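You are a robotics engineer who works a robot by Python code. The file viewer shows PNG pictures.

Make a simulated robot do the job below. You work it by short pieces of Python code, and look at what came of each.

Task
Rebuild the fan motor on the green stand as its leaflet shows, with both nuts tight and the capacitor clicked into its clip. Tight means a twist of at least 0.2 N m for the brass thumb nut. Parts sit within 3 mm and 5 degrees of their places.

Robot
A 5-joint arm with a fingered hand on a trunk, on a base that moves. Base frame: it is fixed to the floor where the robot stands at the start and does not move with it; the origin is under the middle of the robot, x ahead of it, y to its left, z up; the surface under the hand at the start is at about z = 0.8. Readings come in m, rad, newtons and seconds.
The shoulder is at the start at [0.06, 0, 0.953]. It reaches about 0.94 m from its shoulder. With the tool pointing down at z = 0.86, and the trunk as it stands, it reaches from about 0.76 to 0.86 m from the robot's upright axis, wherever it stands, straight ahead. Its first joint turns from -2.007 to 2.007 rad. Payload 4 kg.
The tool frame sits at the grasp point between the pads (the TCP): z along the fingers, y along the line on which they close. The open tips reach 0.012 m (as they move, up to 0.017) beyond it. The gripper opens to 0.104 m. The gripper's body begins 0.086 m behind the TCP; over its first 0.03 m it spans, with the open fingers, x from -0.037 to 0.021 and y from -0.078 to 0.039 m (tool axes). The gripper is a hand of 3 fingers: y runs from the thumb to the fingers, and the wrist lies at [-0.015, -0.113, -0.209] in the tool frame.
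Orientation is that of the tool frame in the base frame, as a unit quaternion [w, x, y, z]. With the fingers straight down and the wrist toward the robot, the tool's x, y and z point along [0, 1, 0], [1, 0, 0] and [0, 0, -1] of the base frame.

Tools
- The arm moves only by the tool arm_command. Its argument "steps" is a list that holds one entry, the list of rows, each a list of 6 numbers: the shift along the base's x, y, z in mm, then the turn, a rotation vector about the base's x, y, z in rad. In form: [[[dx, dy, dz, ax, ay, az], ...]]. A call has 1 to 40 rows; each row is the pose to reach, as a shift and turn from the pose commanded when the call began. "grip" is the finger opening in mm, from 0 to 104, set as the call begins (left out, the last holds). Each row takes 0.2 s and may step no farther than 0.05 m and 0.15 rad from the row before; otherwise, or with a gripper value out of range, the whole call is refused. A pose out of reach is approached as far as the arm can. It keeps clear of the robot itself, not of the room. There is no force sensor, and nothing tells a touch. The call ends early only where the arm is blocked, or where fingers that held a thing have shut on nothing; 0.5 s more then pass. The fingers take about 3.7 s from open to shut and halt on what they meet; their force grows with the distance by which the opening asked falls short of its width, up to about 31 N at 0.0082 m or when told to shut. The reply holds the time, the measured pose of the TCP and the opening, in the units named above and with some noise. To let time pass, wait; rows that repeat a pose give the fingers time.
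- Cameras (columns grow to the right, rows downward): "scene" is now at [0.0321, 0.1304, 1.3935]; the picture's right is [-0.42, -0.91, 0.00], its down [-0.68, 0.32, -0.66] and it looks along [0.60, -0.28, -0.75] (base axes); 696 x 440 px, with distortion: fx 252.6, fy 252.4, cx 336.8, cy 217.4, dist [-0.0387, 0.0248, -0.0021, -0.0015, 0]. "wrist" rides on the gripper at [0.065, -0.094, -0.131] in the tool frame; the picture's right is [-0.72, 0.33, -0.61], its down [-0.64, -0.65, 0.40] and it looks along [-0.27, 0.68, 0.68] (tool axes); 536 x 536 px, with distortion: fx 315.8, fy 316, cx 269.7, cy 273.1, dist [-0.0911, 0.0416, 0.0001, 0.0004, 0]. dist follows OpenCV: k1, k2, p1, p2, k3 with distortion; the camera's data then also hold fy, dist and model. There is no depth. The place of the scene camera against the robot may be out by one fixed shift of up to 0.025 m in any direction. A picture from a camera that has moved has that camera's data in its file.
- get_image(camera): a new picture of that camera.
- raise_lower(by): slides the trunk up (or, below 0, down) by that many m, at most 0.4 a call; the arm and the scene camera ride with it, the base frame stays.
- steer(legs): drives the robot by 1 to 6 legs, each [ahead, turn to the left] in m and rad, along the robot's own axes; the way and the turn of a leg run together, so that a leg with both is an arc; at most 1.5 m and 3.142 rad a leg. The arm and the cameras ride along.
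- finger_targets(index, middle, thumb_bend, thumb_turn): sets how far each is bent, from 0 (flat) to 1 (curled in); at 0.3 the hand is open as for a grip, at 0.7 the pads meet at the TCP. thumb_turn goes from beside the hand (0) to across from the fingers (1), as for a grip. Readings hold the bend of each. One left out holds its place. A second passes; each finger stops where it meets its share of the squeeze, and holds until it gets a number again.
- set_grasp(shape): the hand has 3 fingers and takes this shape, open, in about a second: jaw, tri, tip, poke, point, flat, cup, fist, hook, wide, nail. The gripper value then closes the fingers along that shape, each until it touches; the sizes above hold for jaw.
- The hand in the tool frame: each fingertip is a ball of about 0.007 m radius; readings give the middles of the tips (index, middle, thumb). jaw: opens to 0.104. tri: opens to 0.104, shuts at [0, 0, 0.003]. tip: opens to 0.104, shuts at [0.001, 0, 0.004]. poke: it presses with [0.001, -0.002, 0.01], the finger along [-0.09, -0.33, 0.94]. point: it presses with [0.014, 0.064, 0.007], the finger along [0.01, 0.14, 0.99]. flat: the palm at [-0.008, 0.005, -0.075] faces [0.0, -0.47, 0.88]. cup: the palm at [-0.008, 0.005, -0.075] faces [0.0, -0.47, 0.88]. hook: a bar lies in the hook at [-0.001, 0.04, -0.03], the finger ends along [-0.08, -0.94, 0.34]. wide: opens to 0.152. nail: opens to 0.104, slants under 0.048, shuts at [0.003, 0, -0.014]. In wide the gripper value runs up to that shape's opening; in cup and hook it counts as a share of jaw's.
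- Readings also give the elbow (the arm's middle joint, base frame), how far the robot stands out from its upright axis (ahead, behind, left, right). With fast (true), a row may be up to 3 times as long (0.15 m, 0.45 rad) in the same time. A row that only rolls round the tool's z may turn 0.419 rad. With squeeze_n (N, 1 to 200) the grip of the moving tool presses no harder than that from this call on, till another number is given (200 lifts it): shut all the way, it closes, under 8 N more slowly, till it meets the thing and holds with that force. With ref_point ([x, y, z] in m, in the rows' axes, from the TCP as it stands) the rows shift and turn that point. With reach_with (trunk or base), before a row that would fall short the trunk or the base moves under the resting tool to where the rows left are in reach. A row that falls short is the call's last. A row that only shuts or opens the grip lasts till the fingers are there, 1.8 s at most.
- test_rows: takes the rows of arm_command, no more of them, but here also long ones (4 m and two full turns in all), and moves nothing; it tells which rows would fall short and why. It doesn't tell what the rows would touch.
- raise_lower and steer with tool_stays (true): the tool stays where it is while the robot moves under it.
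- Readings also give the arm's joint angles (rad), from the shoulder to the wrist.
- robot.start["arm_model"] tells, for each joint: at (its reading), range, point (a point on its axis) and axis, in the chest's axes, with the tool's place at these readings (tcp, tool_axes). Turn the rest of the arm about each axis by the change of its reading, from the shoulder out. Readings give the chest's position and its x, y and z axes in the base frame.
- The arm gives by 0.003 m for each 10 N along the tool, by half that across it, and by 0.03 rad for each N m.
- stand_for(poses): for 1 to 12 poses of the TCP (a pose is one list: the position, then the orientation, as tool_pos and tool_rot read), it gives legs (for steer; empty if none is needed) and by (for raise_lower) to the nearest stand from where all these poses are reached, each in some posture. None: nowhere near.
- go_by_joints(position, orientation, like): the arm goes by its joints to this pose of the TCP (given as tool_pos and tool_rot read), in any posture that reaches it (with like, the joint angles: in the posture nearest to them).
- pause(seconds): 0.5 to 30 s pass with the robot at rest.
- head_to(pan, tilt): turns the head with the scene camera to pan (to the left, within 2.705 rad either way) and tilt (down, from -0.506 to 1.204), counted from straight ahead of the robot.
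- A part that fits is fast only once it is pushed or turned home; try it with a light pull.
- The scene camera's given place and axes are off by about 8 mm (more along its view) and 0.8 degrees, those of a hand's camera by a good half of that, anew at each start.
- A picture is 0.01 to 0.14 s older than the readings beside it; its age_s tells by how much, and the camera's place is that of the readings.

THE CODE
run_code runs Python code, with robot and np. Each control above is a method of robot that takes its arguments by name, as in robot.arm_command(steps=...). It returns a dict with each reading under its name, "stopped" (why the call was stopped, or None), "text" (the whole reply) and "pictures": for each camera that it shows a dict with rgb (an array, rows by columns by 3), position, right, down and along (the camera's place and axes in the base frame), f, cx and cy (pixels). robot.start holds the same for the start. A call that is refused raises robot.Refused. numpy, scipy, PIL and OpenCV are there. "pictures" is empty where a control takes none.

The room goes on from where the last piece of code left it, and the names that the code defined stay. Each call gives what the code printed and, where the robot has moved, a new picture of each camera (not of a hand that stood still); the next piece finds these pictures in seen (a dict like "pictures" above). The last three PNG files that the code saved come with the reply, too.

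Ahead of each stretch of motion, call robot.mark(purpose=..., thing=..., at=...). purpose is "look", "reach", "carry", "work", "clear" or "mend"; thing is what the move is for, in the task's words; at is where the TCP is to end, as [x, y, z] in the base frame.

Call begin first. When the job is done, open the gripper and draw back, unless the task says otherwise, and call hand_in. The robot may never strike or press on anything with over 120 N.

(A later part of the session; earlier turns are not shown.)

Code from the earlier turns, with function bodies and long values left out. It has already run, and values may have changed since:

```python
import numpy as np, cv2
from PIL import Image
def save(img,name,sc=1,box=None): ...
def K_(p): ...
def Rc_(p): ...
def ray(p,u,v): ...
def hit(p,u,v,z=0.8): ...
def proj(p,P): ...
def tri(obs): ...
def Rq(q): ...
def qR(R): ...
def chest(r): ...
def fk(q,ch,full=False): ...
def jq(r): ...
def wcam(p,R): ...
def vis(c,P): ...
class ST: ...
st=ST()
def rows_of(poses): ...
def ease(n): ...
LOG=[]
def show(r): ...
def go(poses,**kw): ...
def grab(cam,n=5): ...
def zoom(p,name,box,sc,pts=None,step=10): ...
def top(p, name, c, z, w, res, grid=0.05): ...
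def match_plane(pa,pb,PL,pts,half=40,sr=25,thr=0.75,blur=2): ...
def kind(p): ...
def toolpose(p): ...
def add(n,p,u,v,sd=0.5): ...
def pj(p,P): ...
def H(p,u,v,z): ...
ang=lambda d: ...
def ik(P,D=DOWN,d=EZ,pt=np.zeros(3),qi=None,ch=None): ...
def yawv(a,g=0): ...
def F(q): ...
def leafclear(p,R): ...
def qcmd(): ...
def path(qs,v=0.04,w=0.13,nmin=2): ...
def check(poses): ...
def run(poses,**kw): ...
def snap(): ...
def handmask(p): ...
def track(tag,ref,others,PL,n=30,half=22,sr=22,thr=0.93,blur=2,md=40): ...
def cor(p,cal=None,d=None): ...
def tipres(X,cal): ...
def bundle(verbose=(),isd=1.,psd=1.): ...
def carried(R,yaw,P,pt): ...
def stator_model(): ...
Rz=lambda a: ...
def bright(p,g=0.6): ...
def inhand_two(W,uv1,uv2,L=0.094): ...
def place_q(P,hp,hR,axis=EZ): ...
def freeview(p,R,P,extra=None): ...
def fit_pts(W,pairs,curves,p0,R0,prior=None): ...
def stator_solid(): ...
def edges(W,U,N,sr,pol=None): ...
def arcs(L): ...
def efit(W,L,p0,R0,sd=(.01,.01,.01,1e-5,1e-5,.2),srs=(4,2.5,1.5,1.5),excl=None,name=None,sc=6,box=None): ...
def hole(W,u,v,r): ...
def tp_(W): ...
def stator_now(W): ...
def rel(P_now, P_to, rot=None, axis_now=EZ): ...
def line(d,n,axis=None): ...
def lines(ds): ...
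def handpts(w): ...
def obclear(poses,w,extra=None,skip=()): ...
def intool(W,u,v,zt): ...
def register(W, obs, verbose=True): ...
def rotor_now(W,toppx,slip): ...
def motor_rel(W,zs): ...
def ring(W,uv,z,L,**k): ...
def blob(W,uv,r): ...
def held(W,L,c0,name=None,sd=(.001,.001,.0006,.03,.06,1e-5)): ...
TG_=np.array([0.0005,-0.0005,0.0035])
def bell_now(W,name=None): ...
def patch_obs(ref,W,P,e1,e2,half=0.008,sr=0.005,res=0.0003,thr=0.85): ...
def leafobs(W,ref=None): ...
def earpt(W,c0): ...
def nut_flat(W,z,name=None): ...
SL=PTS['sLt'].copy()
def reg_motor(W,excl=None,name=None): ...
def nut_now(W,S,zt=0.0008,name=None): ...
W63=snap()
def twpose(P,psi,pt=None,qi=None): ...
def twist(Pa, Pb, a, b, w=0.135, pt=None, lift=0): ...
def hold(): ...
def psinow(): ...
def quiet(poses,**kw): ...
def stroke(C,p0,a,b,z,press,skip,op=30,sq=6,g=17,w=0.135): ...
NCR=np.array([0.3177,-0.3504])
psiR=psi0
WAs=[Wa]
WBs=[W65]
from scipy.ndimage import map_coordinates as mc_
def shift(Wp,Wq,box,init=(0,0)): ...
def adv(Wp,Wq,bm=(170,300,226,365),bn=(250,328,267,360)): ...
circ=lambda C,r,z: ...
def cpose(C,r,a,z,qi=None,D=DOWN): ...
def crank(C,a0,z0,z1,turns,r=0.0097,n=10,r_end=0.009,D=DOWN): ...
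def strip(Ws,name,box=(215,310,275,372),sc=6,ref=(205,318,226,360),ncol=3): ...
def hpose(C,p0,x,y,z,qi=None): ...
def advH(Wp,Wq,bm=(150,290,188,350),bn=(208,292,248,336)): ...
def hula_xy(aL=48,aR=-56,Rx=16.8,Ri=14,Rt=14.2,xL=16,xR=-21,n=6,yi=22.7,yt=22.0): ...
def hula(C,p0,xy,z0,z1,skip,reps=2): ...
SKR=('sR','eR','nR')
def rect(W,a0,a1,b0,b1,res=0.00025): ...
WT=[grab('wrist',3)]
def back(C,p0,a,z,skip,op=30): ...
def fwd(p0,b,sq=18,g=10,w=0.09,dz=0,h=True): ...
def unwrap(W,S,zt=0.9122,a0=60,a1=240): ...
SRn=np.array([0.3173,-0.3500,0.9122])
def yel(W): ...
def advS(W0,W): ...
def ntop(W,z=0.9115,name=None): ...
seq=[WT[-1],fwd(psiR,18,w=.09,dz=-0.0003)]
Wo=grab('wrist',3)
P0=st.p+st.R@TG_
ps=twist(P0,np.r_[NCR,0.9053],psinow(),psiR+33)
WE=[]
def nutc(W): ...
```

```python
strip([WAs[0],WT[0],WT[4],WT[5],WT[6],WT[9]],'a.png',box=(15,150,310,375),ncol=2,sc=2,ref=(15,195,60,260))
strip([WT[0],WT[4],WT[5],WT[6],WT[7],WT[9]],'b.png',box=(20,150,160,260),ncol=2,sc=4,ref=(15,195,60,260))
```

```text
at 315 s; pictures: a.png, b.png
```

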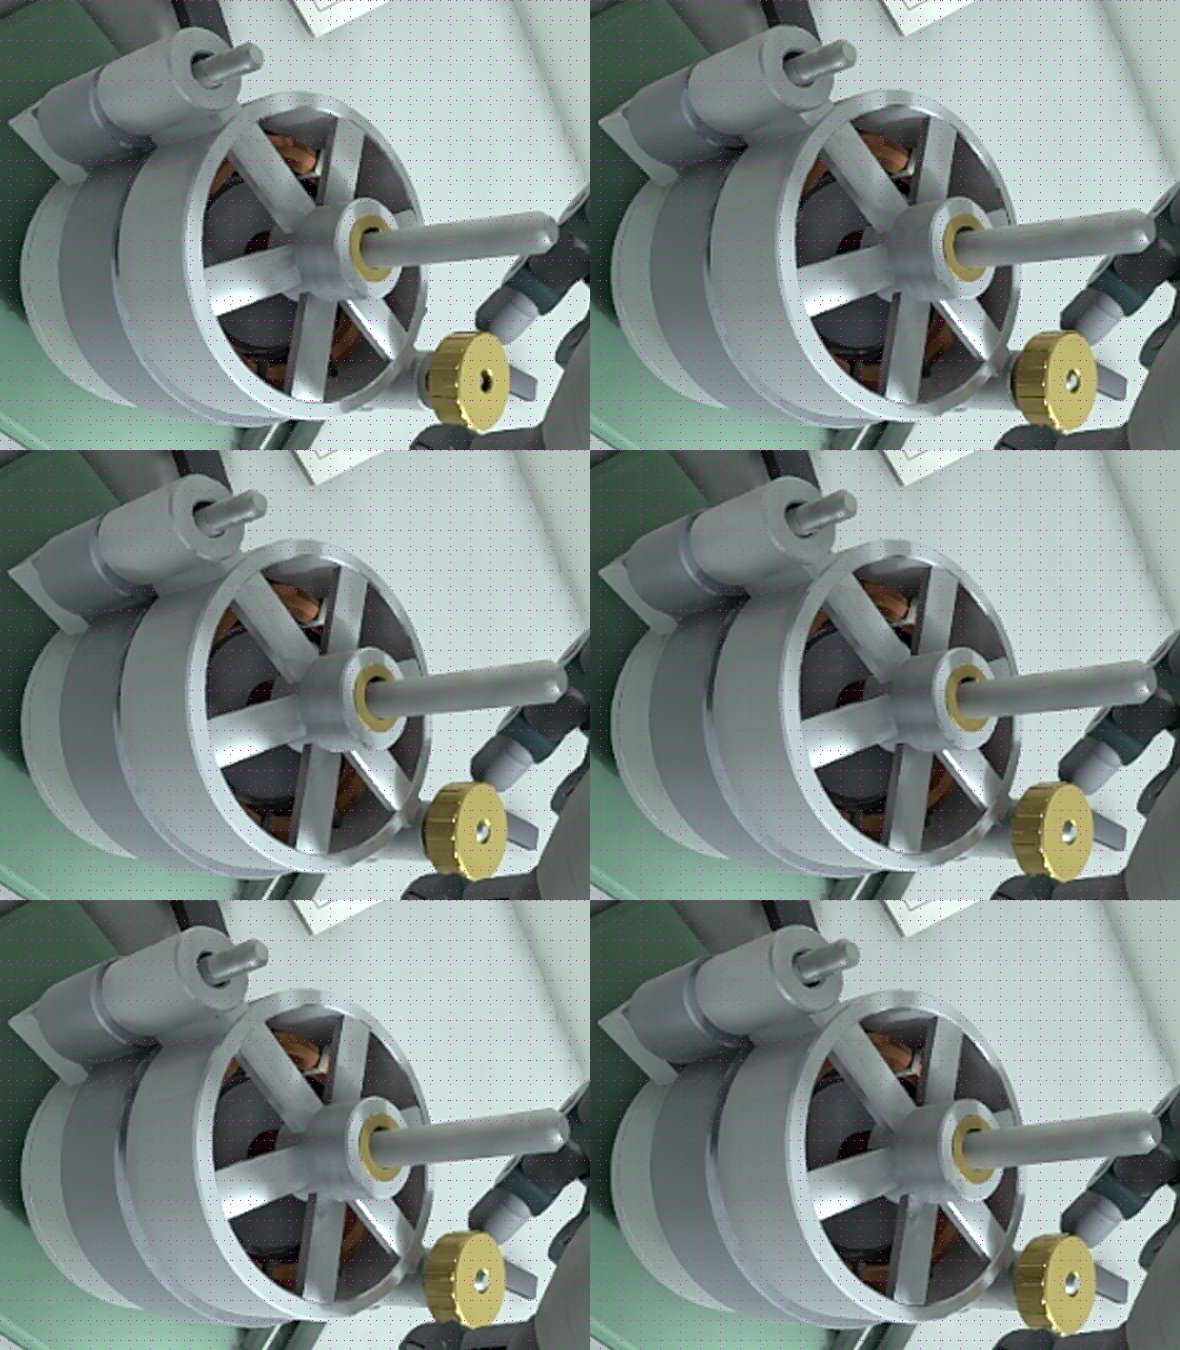

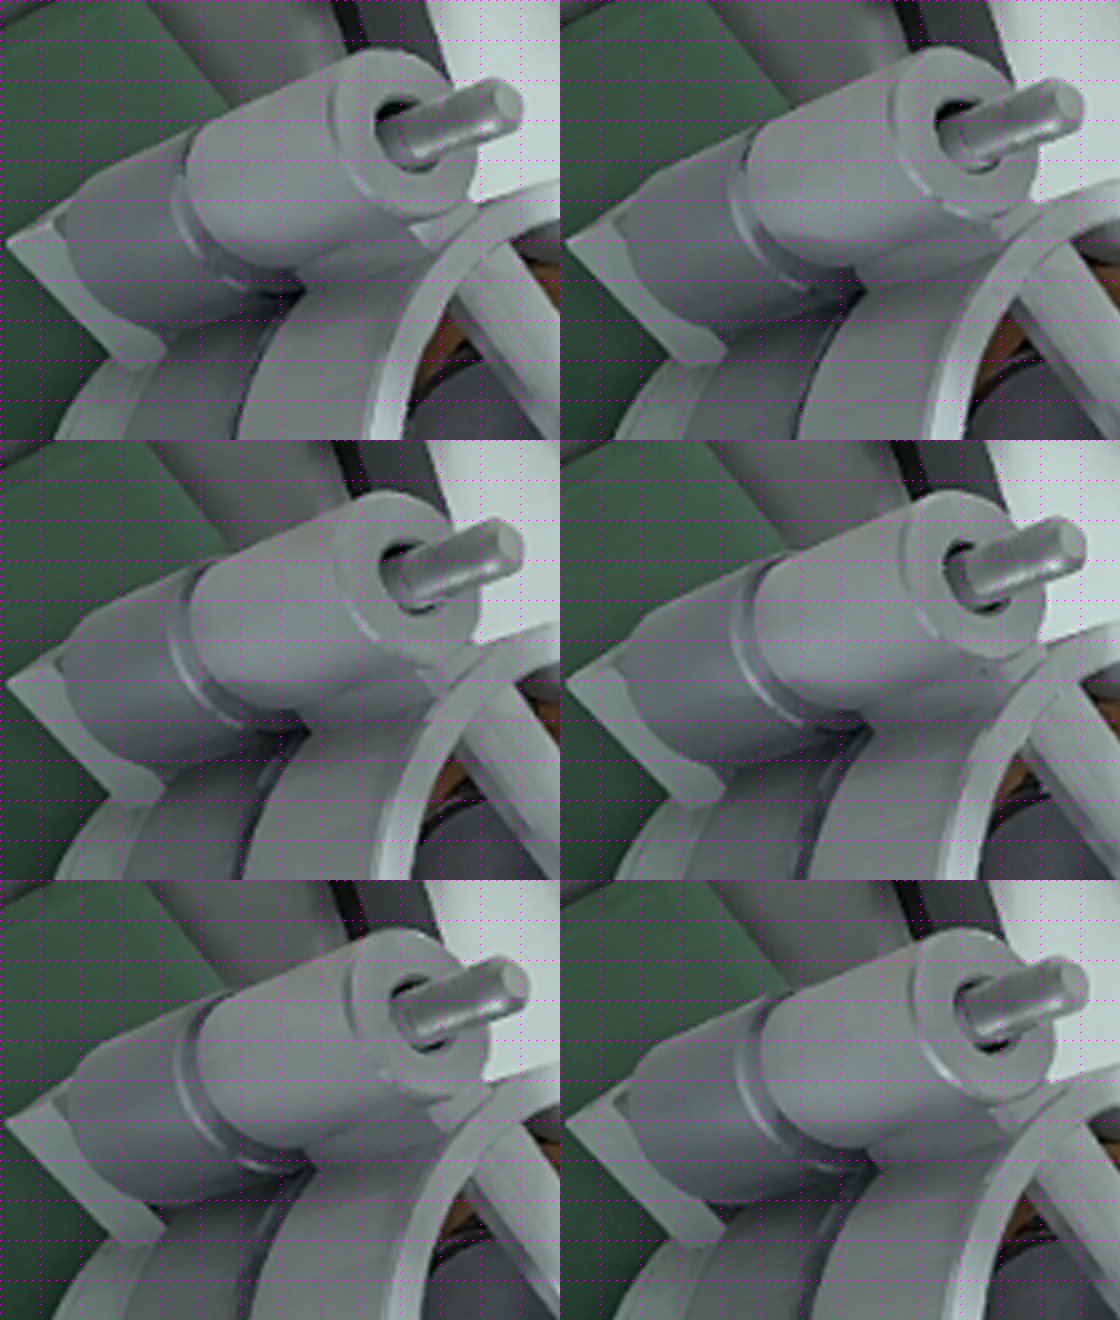

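```python
quiet([F(twpose(np.r_[NCR,0.9066],psiR+33,qi=qcmd()))])
seq=[grab('wrist',3)];ds=[33]
for k,b in enumerate([28,23,18,13,8,3]):
    seq.append(fwd(psiR,b,sq=14,g=12,w=.135,h=(k==0)));ds.append(b)
Image.fromarray(np.vstack([unwrap(W,SRn,zt=0.9106,a0=20,a1=200) for W in seq])).save('a.png')
strip(seq[1:],'b.png',box=(210,295,290,395),ncol=3,sc=5,ref=None)
```

```text
t 315.1 d [-1.2  0.6  0.4] rot [-1.6 -1.3 -2.3] w 0.0279 tips [0.0, 0.0216, 0.0046] [-0.0009, -0.0231, 0.0029] [0.57, 0.93, 0.59, 1.0]
t 316.8 d [ 0.6  0.5 -0.3] rot [-1.9 -1.9 -0.1] w 0.0168 tips [0.0011, 0.0165, 0.0043] [-0.0002, -0.0181, 0.0026] [0.63, 0.99, 0.63, 1.0]
[ 1.5 -0.8  2.6 -2.5  0.3]
t 317.8 d [ 0.7  0.6 -0.2] rot [0.3 3.6 4.8] w 0.0166 tips [0.0011, 0.0165, 0.0043] [-0.0009, -0.0182, 0.0031] [0.63, 1.0, 0.63, 1.0]
[-0.1  0.2  0.4  2.5 -4.3]
t 318.6 d [ 0.5  0.7 -0.3] rot [-2.3 -2.5 -0.2] w 0.0166 tips [0.0011, 0.0165, 0.0043] [0.0002, -0.0181, 0.0026] [0.62, 1.0, 0.63, 1.0]
[-0.2 -3.4  4.6 -4.2 -2.1]
t 319.4 d [ 0.5  0.7 -0.2] rot [-4.1  1.6  2.4] w 0.0166 tips [0.0011, 0.0165, 0.0043] [0.0002, -0.0181, 0.0026] [0.62, 1.0, 0.63, 1.0]
[ 0.2 -2.2  1.6 -2.8 -3.5]
t 320.1 d [0.6 1.1 0.9] rot [-2.4  2.3  2.8] w 0.0156 tips [-0.0001, 0.0159, 0.005] [0.0002, -0.0181, 0.0026] [0.62, 1.0, 0.63, 1.0]
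[-1.6 -1.6  0.   0.9 -3.2]
t 320.7 d [0.8 1.1 1.2] rot [3.  1.5 1.9] w 0.0149 tips [-0.0001, 0.0159, 0.005] [0.0002, -0.0181, 0.0026] [0.62, 1.0, 0.63, 1.0]
[-1.3  0.8 -2.5  6.   0.1]
at 321 s; pictures: scene, wrist, a.png, b.png
```

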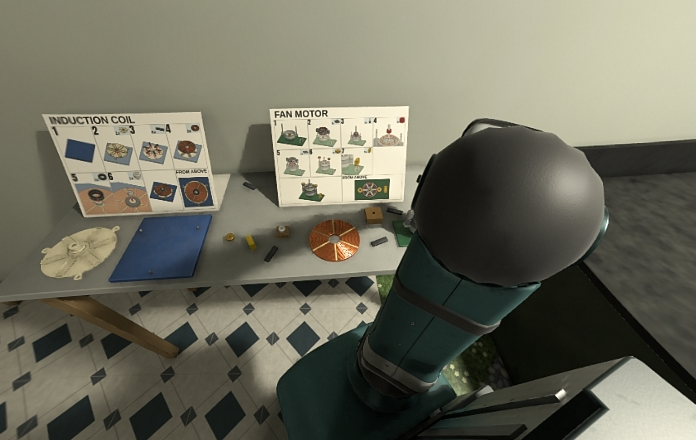

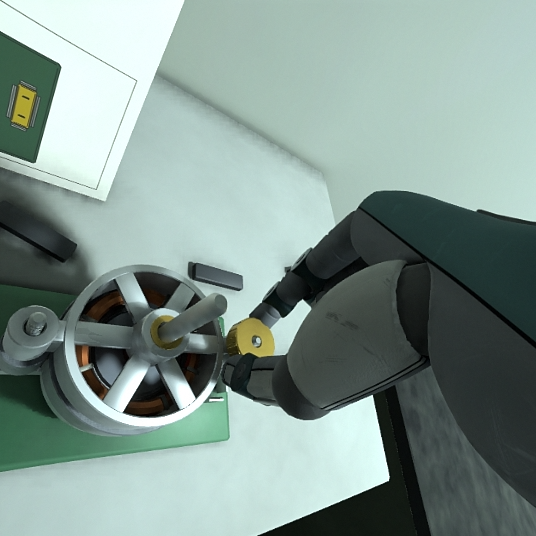

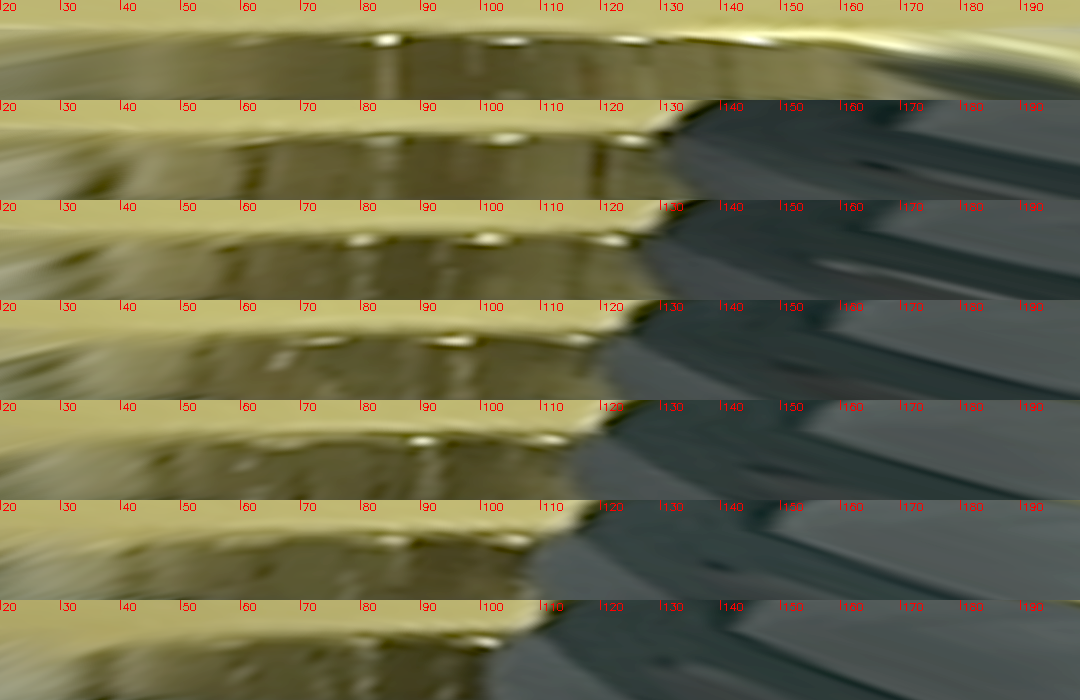

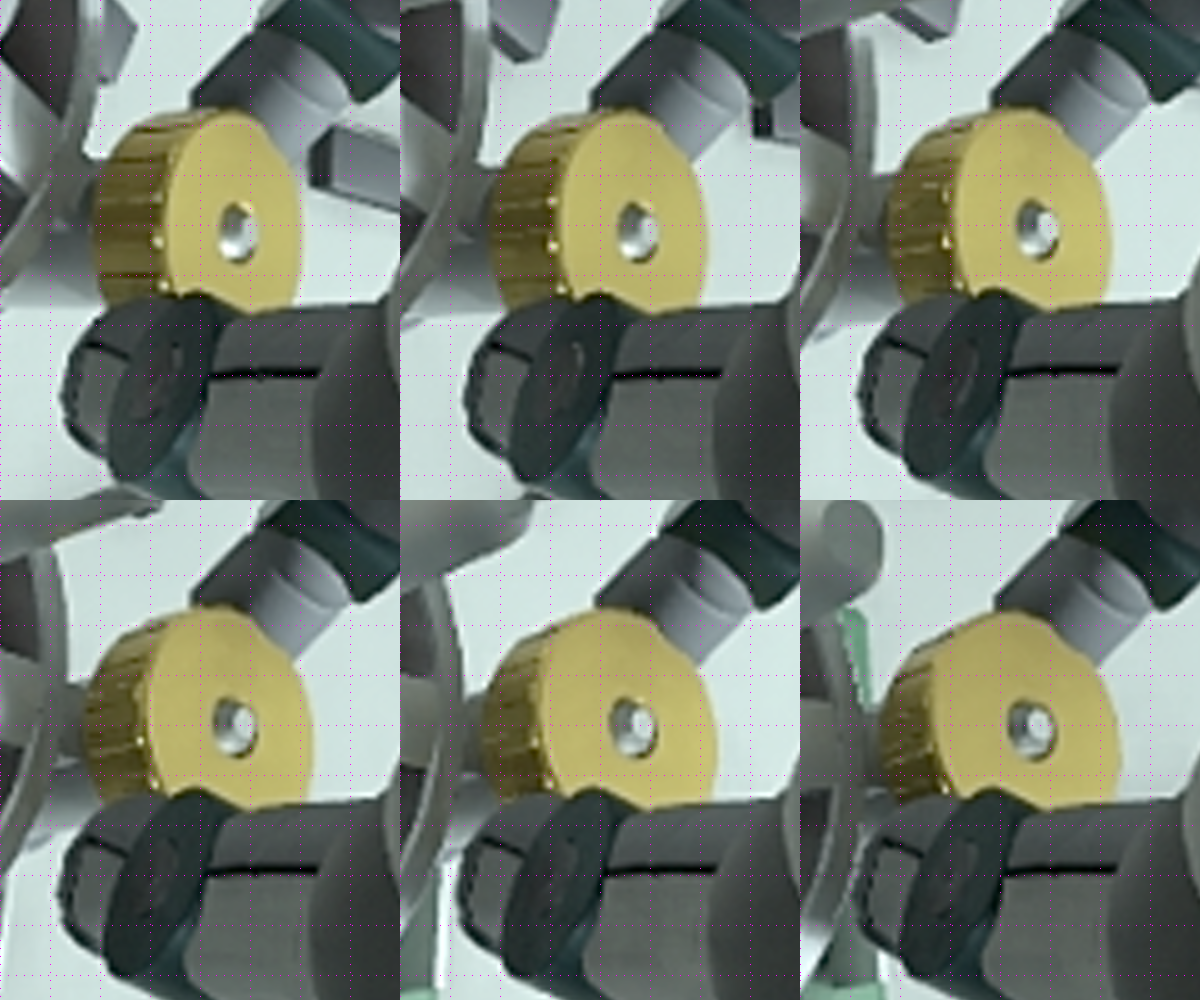

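```python
robot.mark(purpose='work',thing='brass thumb nut',at=list(map(float,st.p+[0,0,.0025])))
quiet(lines([[0,0,1.2],[0,0,2.5]]));Wp=grab('wrist',3)
strip([seq[-1],Wp],'b.png',box=(200,285,290,395),ncol=2,sc=7,ref=None)
print(shift(seq[-1],Wp,(150,300,220,380),init=(-2,1)),shift(yel(seq[-1]),yel(Wp),(226,318,276,352)))
```

```text
t 321.6 d [-0.   0.8 -2. ] rot [2.4 3.4 1.8] w 0.0155 tips [-0.0001, 0.0159, 0.005] [0.001, -0.0178, 0.0019] [0.62, 1.0, 0.63, 1.0]
[-0.5665 -0.3929] [-0.9595 -0.1223]
at 322 s; pictures: scene, wrist, b.png
```

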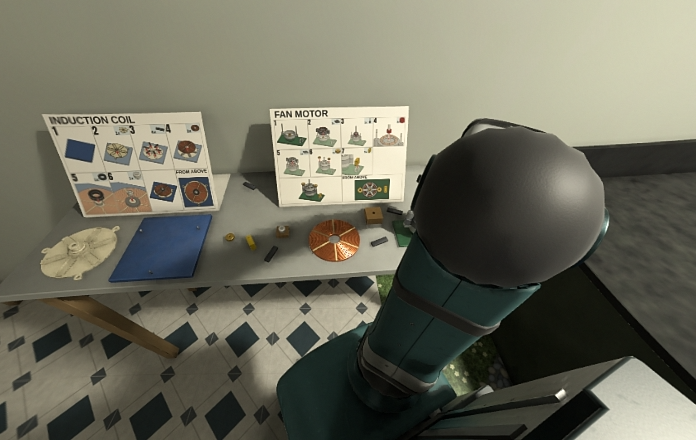

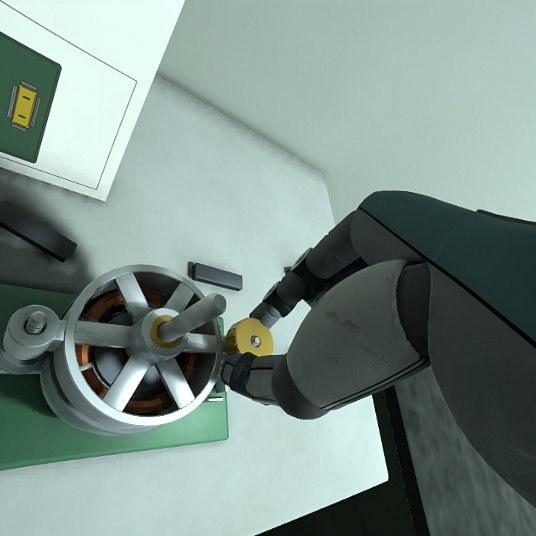

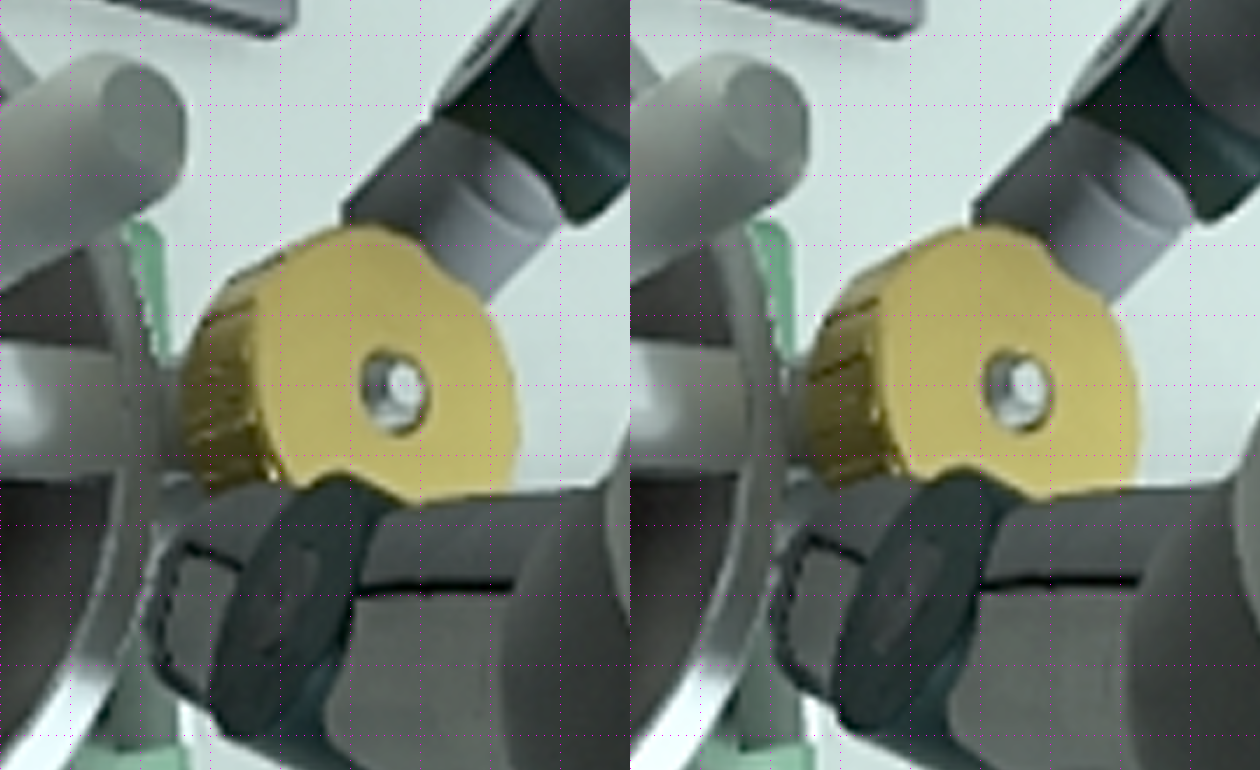

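```python
P1=st.p+st.R@TG_;print(P1)
ps=twist(np.r_[NCR,0.9066],np.r_[NCR,0.9060],psinow(),psiR-34);robot.mark(purpose='work',thing='brass thumb nut',at=list(map(float,ps[-1][0])));quiet(ps);WE=[grab('wrist',3)]
for i in range(3):
    WT.append(back(NCR,psiR,33,0.9068,SKR));WE.append(fwd(psiR,-35,sq=10,g=14,w=.14,dz=-0.0012))
WT.append(back(NCR,psiR,33,0.9068,SKR))
strip(WE,'b.png',box=(215,305,285,385),ncol=4,sc=4,ref=None)
strip([WT[0],WT[4],WT[5],WT[9]]+WT[-4:],'c.png',box=(246,328,270,352),ncol=4,sc=12,ref=(250,330,275,352))
for W in WT[-4:]: print(np.mean(nutc(W))-2.5*1.63)
```

```text
[ 0.3177 -0.3504  0.9091]
t 323.5 d [1.4 0.1 0.4] rot [-1.4 -3.4 -0.1] w 0.0172 tips [-0.0002, 0.0158, 0.0035] [0.0025, -0.017, 0.0034] [0.62, 1.0, 0.63, 1.0]
obstacle clearance (0.002, 'motor', 0)
t 327.4 d [-1.3  0.1  0.8] rot [-1.6  1.2  2.9] w 0.0311 tips [-0.0006, 0.0215, 0.0039] [0.0003, -0.0229, 0.0028] [0.58, 0.93, 0.59, 1.0]
t 331.5 d [0.8 0.6 0.7] rot [ 0.5 -1.3  1.4] w 0.0224 tips [0.0004, 0.017, 0.0036] [0.0004, -0.0173, 0.0034] [0.62, 1.0, 0.62, 1.0]
[-2.3 -4.   2.8 -0.4  0.2]
obstacle clearance (0.0016, 'motor', 0)
t 335.7 d [-1.4  0.7  0.2] rot [-2.8 -2.3 -0.8] w 0.0322 tips [0.0, 0.0222, 0.0046] [-0.0002, -0.0225, 0.0034] [0.58, 0.93, 0.58, 1.0]
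t 339.6 d [ 0.4  1.3 -0.1] rot [-1.9 -0.9  2.8] w 0.0226 tips [0.0007, 0.0167, 0.0045] [0.0002, -0.017, 0.001] [0.62, 1.0, 0.62, 1.0]
[-1.8 -3.8  2.7 -0.5  0.1]
obstacle clearance (0.0016, 'motor', 0)
t 343.5 d [ 0.  -0.3 -0.7] rot [ 1.4 -2.  -2.4] w 0.0302 tips [0.0004, 0.0224, 0.004] [-0.0004, -0.0216, 0.003] [0.58, 0.93, 0.58, 1.0]
t 347.8 d [0.  0.6 0.2] rot [-0.9  3.1 -1. ] w 0.0204 tips [0.0008, 0.017, 0.0041] [-0.0002, -0.0184, 0.003] [0.62, 1.0, 0.62, 1.0]
[-0.3 -3.  -2.2  6.6  1.2]
obstacle clearance (0.0016, 'motor', 0)
t 352.2 d [-1.5 -0.7 -0.5] rot [-1.5 -4.3 -1.6] w 0.0298 tips [0.0004, 0.0212, 0.004] [0.0005, -0.0217, 0.0025] [0.58, 0.93, 0.58, 1.0]
244.3
245.2111328125
244.141796875
244.90693359375
at 352 s; pictures: scene, wrist, b.png, c.png
```

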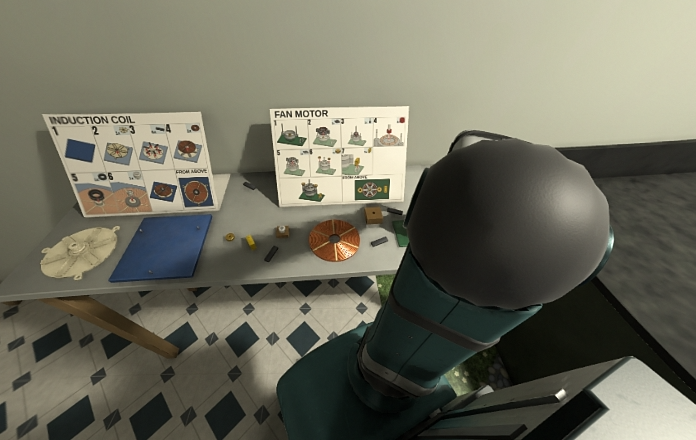

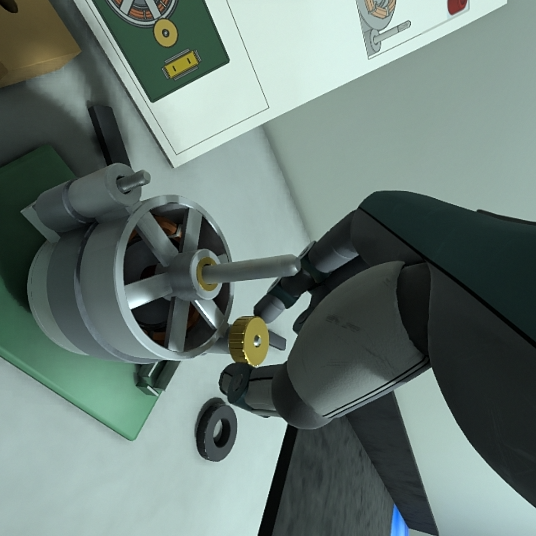

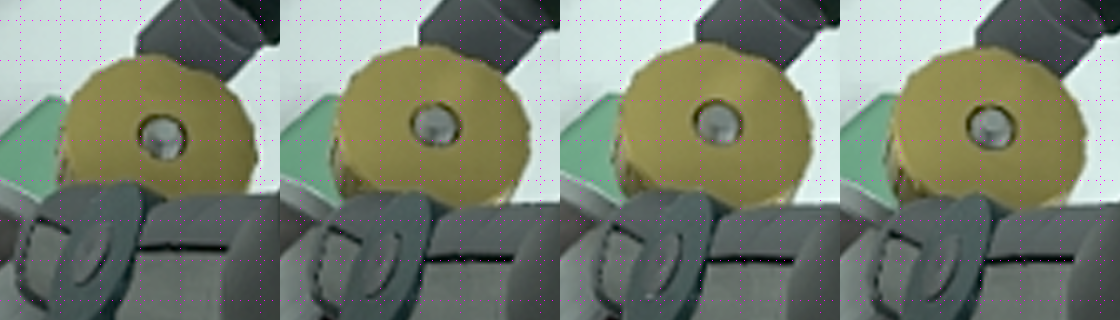

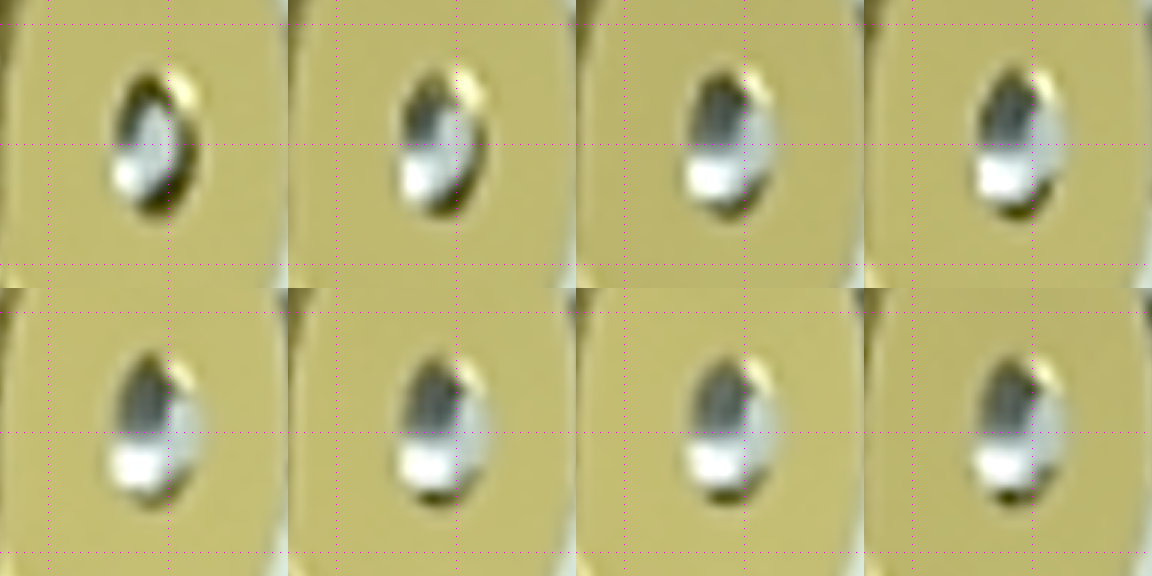

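```python
Image.fromarray(np.vstack([np.hstack([cv2.resize(bright(W,.75)['rgb'][150:375,20:310] if isinstance(bright(W,.75),dict) else bright(W,.75)[150:375,20:310],None,fx=4,fy=4,interpolation=cv2.INTER_CUBIC)]) for W in [WT[-1]]])).save('a.png')
def crop(W,box,sc,g=.75):
    b=bright(W,g);b=b['rgb'] if isinstance(b,dict) else b;x0,y0,x1,y1=box;b=np.pad(b,((60,60),(60,60),(0,0)));return cv2.resize(b[y0+60:y1+60,x0+60:x1+60],None,fx=sc,fy=sc,interpolation=cv2.INTER_CUBIC)
ims=[]
for W in(WBs[-1],WE[-1],W63,seq[-1]):
    u=pj(cor(W),SL-[0,0,.012])[0].astype(int);ims.append(crop(W,(u[0]-36,u[1]-32,u[0]+36,u[1]+40),8))
Image.fromarray(np.vstack([np.hstack(ims[:2]),np.hstack(ims[2:])])).save('b.png')
```

```text
at 352 s; pictures: a.png, b.png
```

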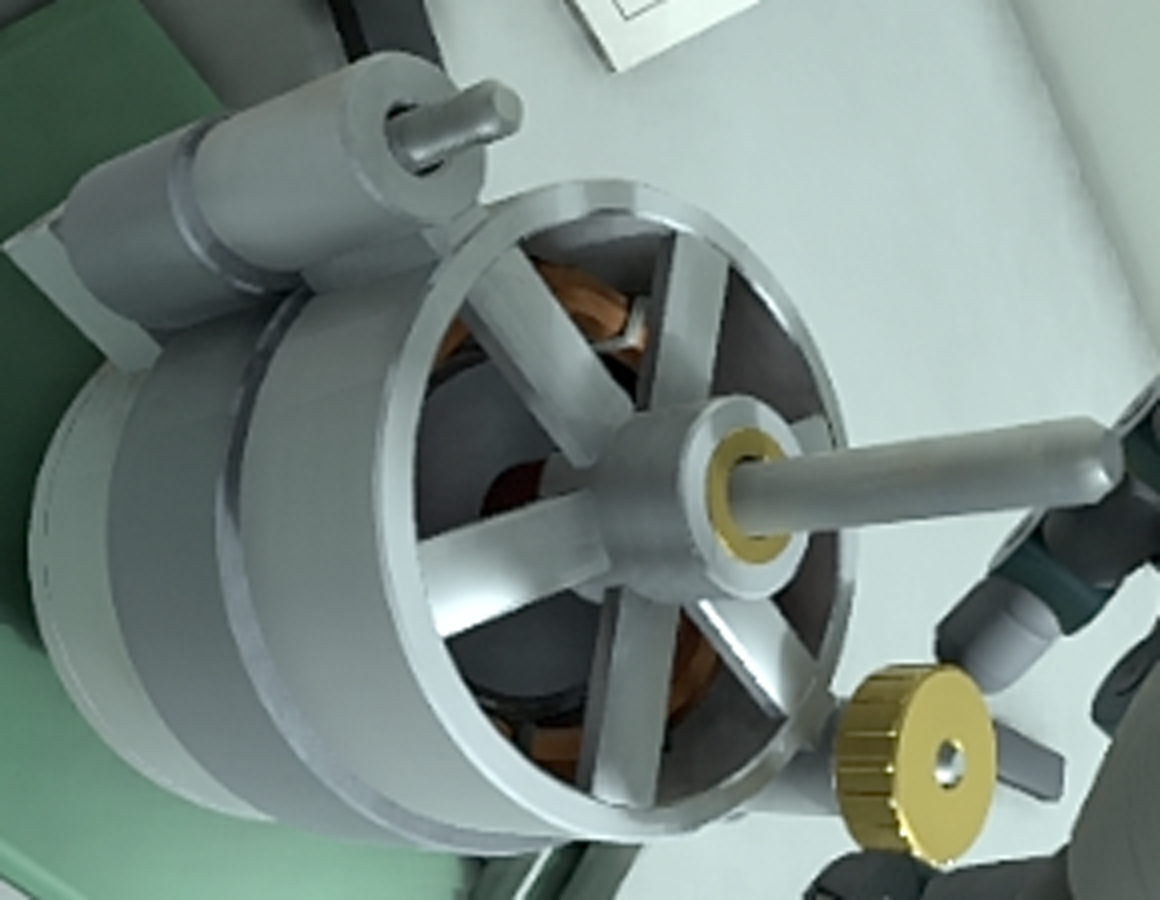

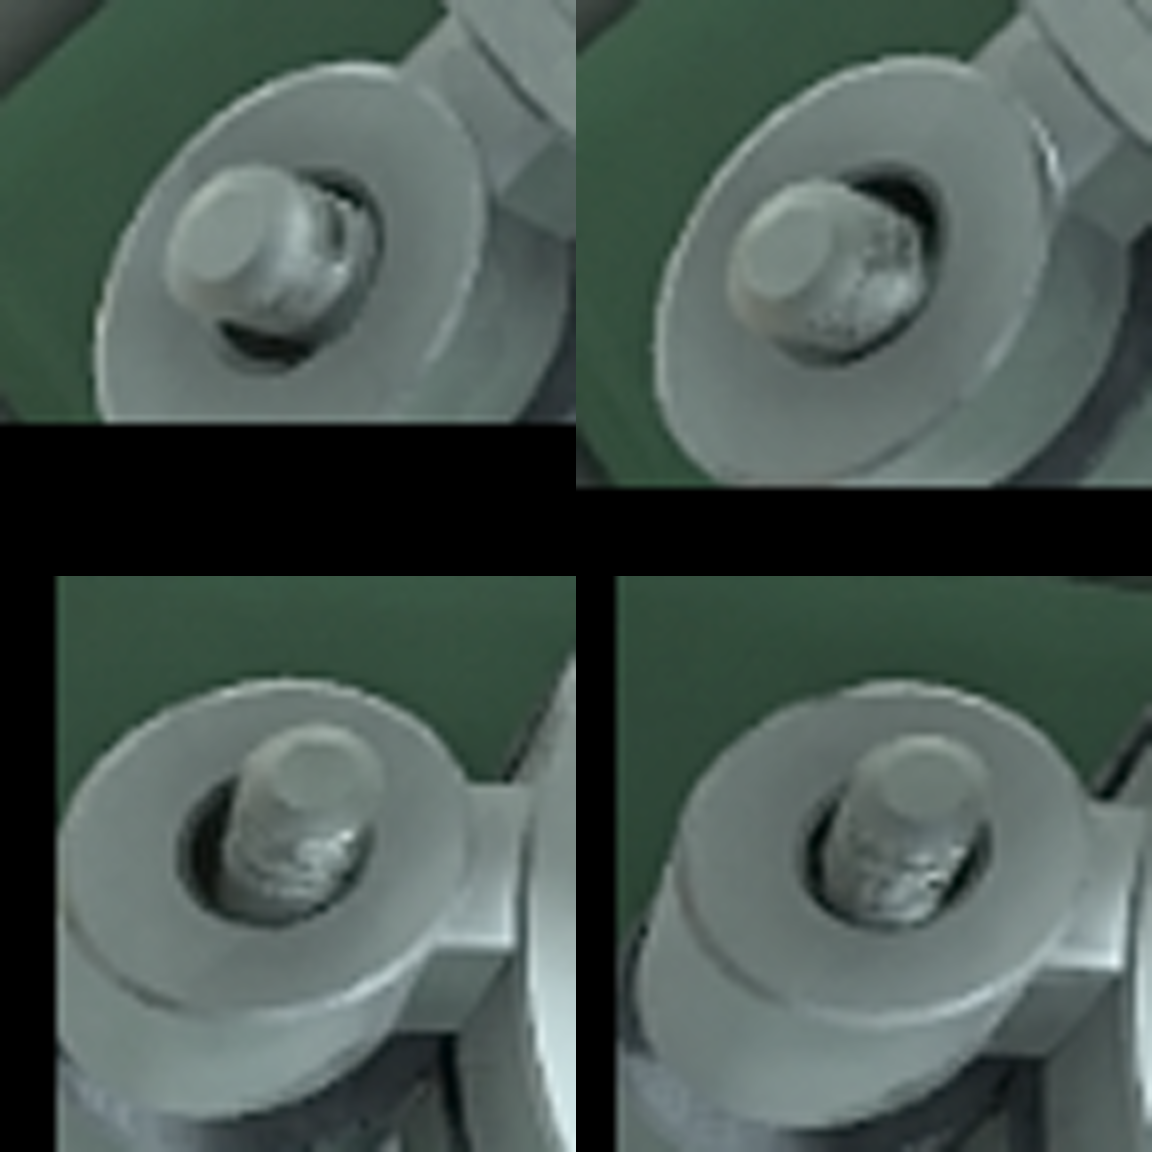

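```python
def stud_u(W):
    a=W['rgb'].astype(float);y=yel(W)['rgb'][...,0]/200;l,r_=nutc(W);u0=int(r_-12)
    m=1-y[330:351,u0-8:u0+8];vc=(m.sum(1)*np.arange(330,351)).sum()/m.sum()
    us=np.arange(u0-5,u0+7,0.05);out=[]
    pr=np.mean([mc_(a[...,2],[np.full(len(us),vc+dv),us],order=3) for dv in(-2,-1.5,-1)],0);g=np.gradient(pr);i=np.argmax(g);j=i+np.argmin(g[i:])
    return us[i],us[j],m.sum(),vc
rot=[0,30,85,152,220,None,None,45,112,168,229,297,365,433]
for k,W in enumerate(WT):
    l,r_=nutc(W);a,b,ar,vc=stud_u(W);print(k,rot[k],'width',round(r_-l,2),'edge-centre',round(a-(l+r_)/2,2),round(b-(l+r_)/2,2),'mm',round(((a+b)/2-(l+r_)/2)/1.63,2),'area',round(ar,1))
```

```text
0 0 width 42.0 edge-centre 7.21 10.31 mm 5.37 area 33.9
1 30 width 42.06 edge-centre 7.71 10.21 mm 5.5 area 33.9
2 85 width 41.58 edge-centre 7.68 10.58 mm 5.6 area 34.8
3 152 width 41.7 edge-centre 8.03 10.88 mm 5.8 area 40.0
4 220 width 41.78 edge-centre 8.18 11.13 mm 5.93 area 39.7
5 None width 40.39 edge-centre 8.58 11.23 mm 6.08 area 49.7
6 None width 40.29 edge-centre 8.53 11.23 mm 6.06 area 52.3
7 45 width 39.84 edge-centre 8.57 11.92 mm 6.29 area 50.9
8 112 width 39.8 edge-centre 8.55 11.55 mm 6.17 area 48.5
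9 168 width 40.41 edge-centre 8.88 11.78 mm 6.34 area 53.2
10 229 width 40.19 edge-centre 9.08 10.48 mm 6.0 area 50.4
11 297 width 39.97 edge-centre 9.01 10.61 mm 6.02 area 52.1
12 365 width 40.35 edge-centre 9.23 10.68 mm 6.11 area 52.1
13 433 width 40.04 edge-centre 8.67 11.47 mm 6.18 area 51.1
at 352 s; pictures: none, as the robot has not moved
```

```python
for r in LOG:
    if 292<r['t']<298.5: print(r['t'],r['fingertips'],r['joint angles'],[l for l in r['text'].split('\n') if ':' not in l])
seq=[WT[-1]];ds=[33]
def lag(): t=st.r['fingertips'];return (t[0][0]-t[2][0])*500
for k,b in enumerate([25,17,9,1,-7,-15]):
    seq.append(fwd(psiR,b,sq=14,g=12,w=.135,h=(k==0),dz=-0.0005*(k==0)));ds.append(b)
    if lag()>1.6: break
Image.fromarray(np.vstack([unwrap(W,SRn,zt=0.9106,a0=0,a1=180) for W in seq])).save('a.png')
strip(seq[1:],'b.png',box=(210,295,290,395),ncol=3,sc=5,ref=None)
```

```text
292.7 [[0.0004, 0.0167, 0.0041], [-0.0082, -0.0028, -0.0577], [-0.0006, -0.0178, 0.0028]] [0.939, -0.086, 0.0, 2.288, 0.0, 0.258, -0.358] []
293.9 [[0.0017, 0.0157, 0.0036], [-0.008, -0.0022, -0.0591], [-0.0026, -0.0184, 0.0039]] [0.96, -0.075, 0.0, 2.267, 0.0, 0.298, -0.141] []
295.4 [[0.0035, 0.0157, 0.004], [-0.008, -0.0022, -0.0591], [0.0037, -0.0172, 0.0035]] [0.977, -0.08, 0.0, 2.276, 0.0, 0.298, 0.054] []
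296.5 [[0.0035, 0.0157, 0.004], [-0.008, -0.0022, -0.0591], [0.0037, -0.0172, 0.0035]] [0.991, -0.093, 0.0, 2.302, 0.0, 0.267, 0.234] []
297.8 [[0.0004, 0.0235, 0.0046], [-0.0096, -0.0042, -0.0475], [0.0001, -0.0232, 0.0027]] [0.993, -0.093, 0.0, 2.302, 0.0, 0.269, 0.236] []
t 354.0 d [0.1 0.2 0.1] rot [-2.2 -0.   3.3] w 0.0186 tips [0.0009, 0.0148, 0.0041] [-0.0025, -0.0181, 0.0028] [0.63, 1.0, 0.62, 1.0]
[-0.9 -1.7  1.3 -2.2 -3.7]
at 354 s; pictures: scene, wrist, a.png, b.png
```

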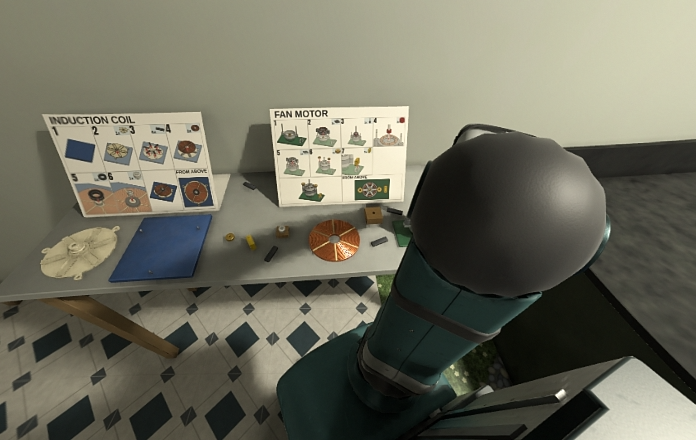

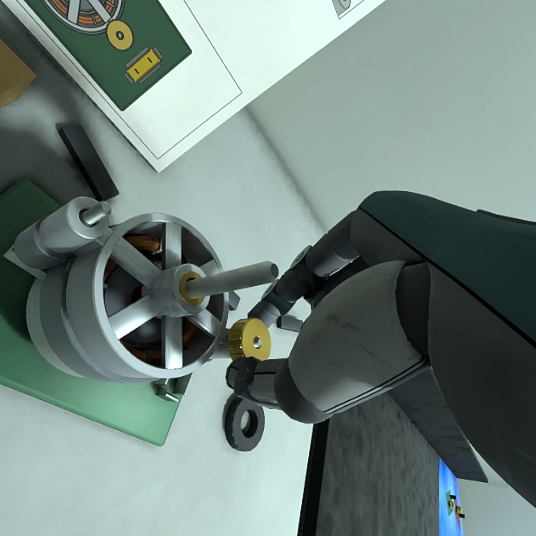

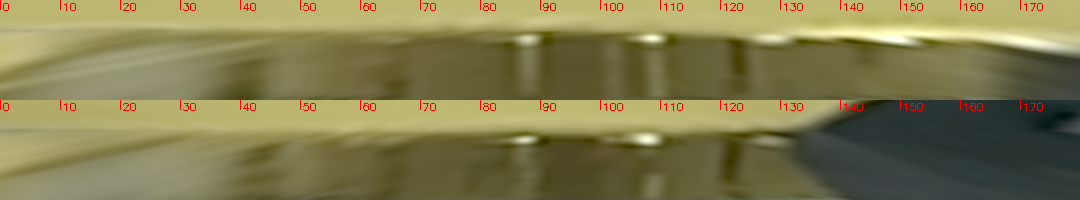

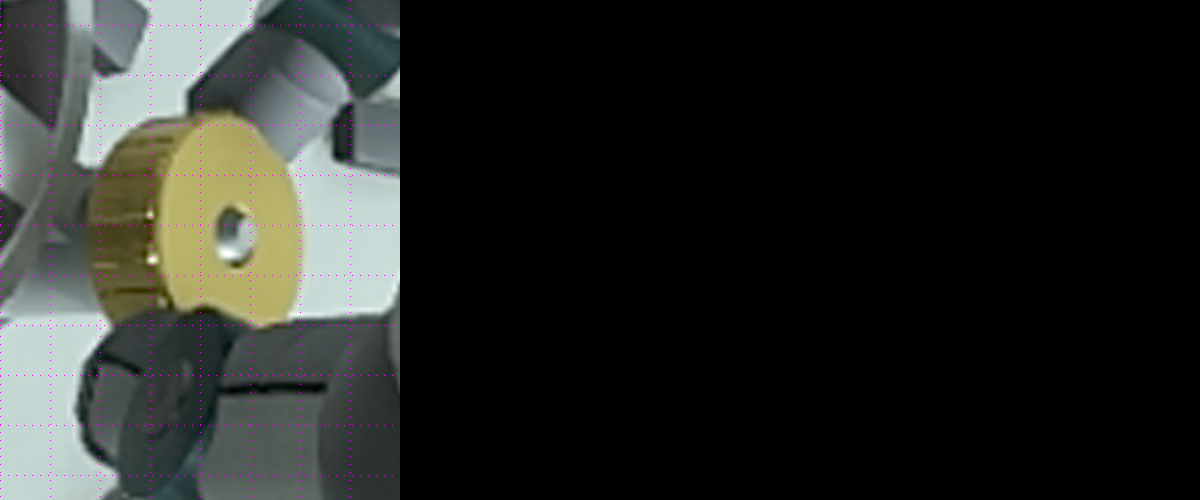

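```python
for b in [21,17,13]:
    seq.append(fwd(psiR,b,sq=14,g=12,w=.135,h=False));ds.append(b)
Image.fromarray(np.vstack([unwrap(W,SRn,zt=0.9106,a0=0,a1=180) for W in seq])).save('a.png')
strip(seq[1:],'b.png',box=(210,295,290,395),ncol=2,sc=6,ref=None)
```

```text
t 354.7 d [0.4 0.4 0.5] rot [-3.5 -0.6  4.2] w 0.0175 tips [0.0009, 0.0148, 0.0041] [-0.0025, -0.0181, 0.0028] [0.63, 1.0, 0.63, 1.0]
[-1.8 -4.5  3.9 -6.8 -3. ]
t 355.6 d [-0.2  0.4 -0.3] rot [-3.9 -2.   1.1] w 0.0176 tips [0.0005, 0.015, 0.0035] [-0.0025, -0.0181, 0.0028] [0.63, 1.0, 0.62, 1.0]
[ 1.  -2.1  1.6 -3.1 -1.6]
t 356.2 d [-0.4  0.2 -0.3] rot [-2.3  1.4  4.2] w 0.0176 tips [0.0005, 0.015, 0.0035] [-0.0025, -0.0181, 0.0028] [0.63, 1.0, 0.62, 1.0]
[ 1.8 -1.5 -1.2  1.9 -6.8]
at 356 s; pictures: scene, wrist, a.png, b.png
```

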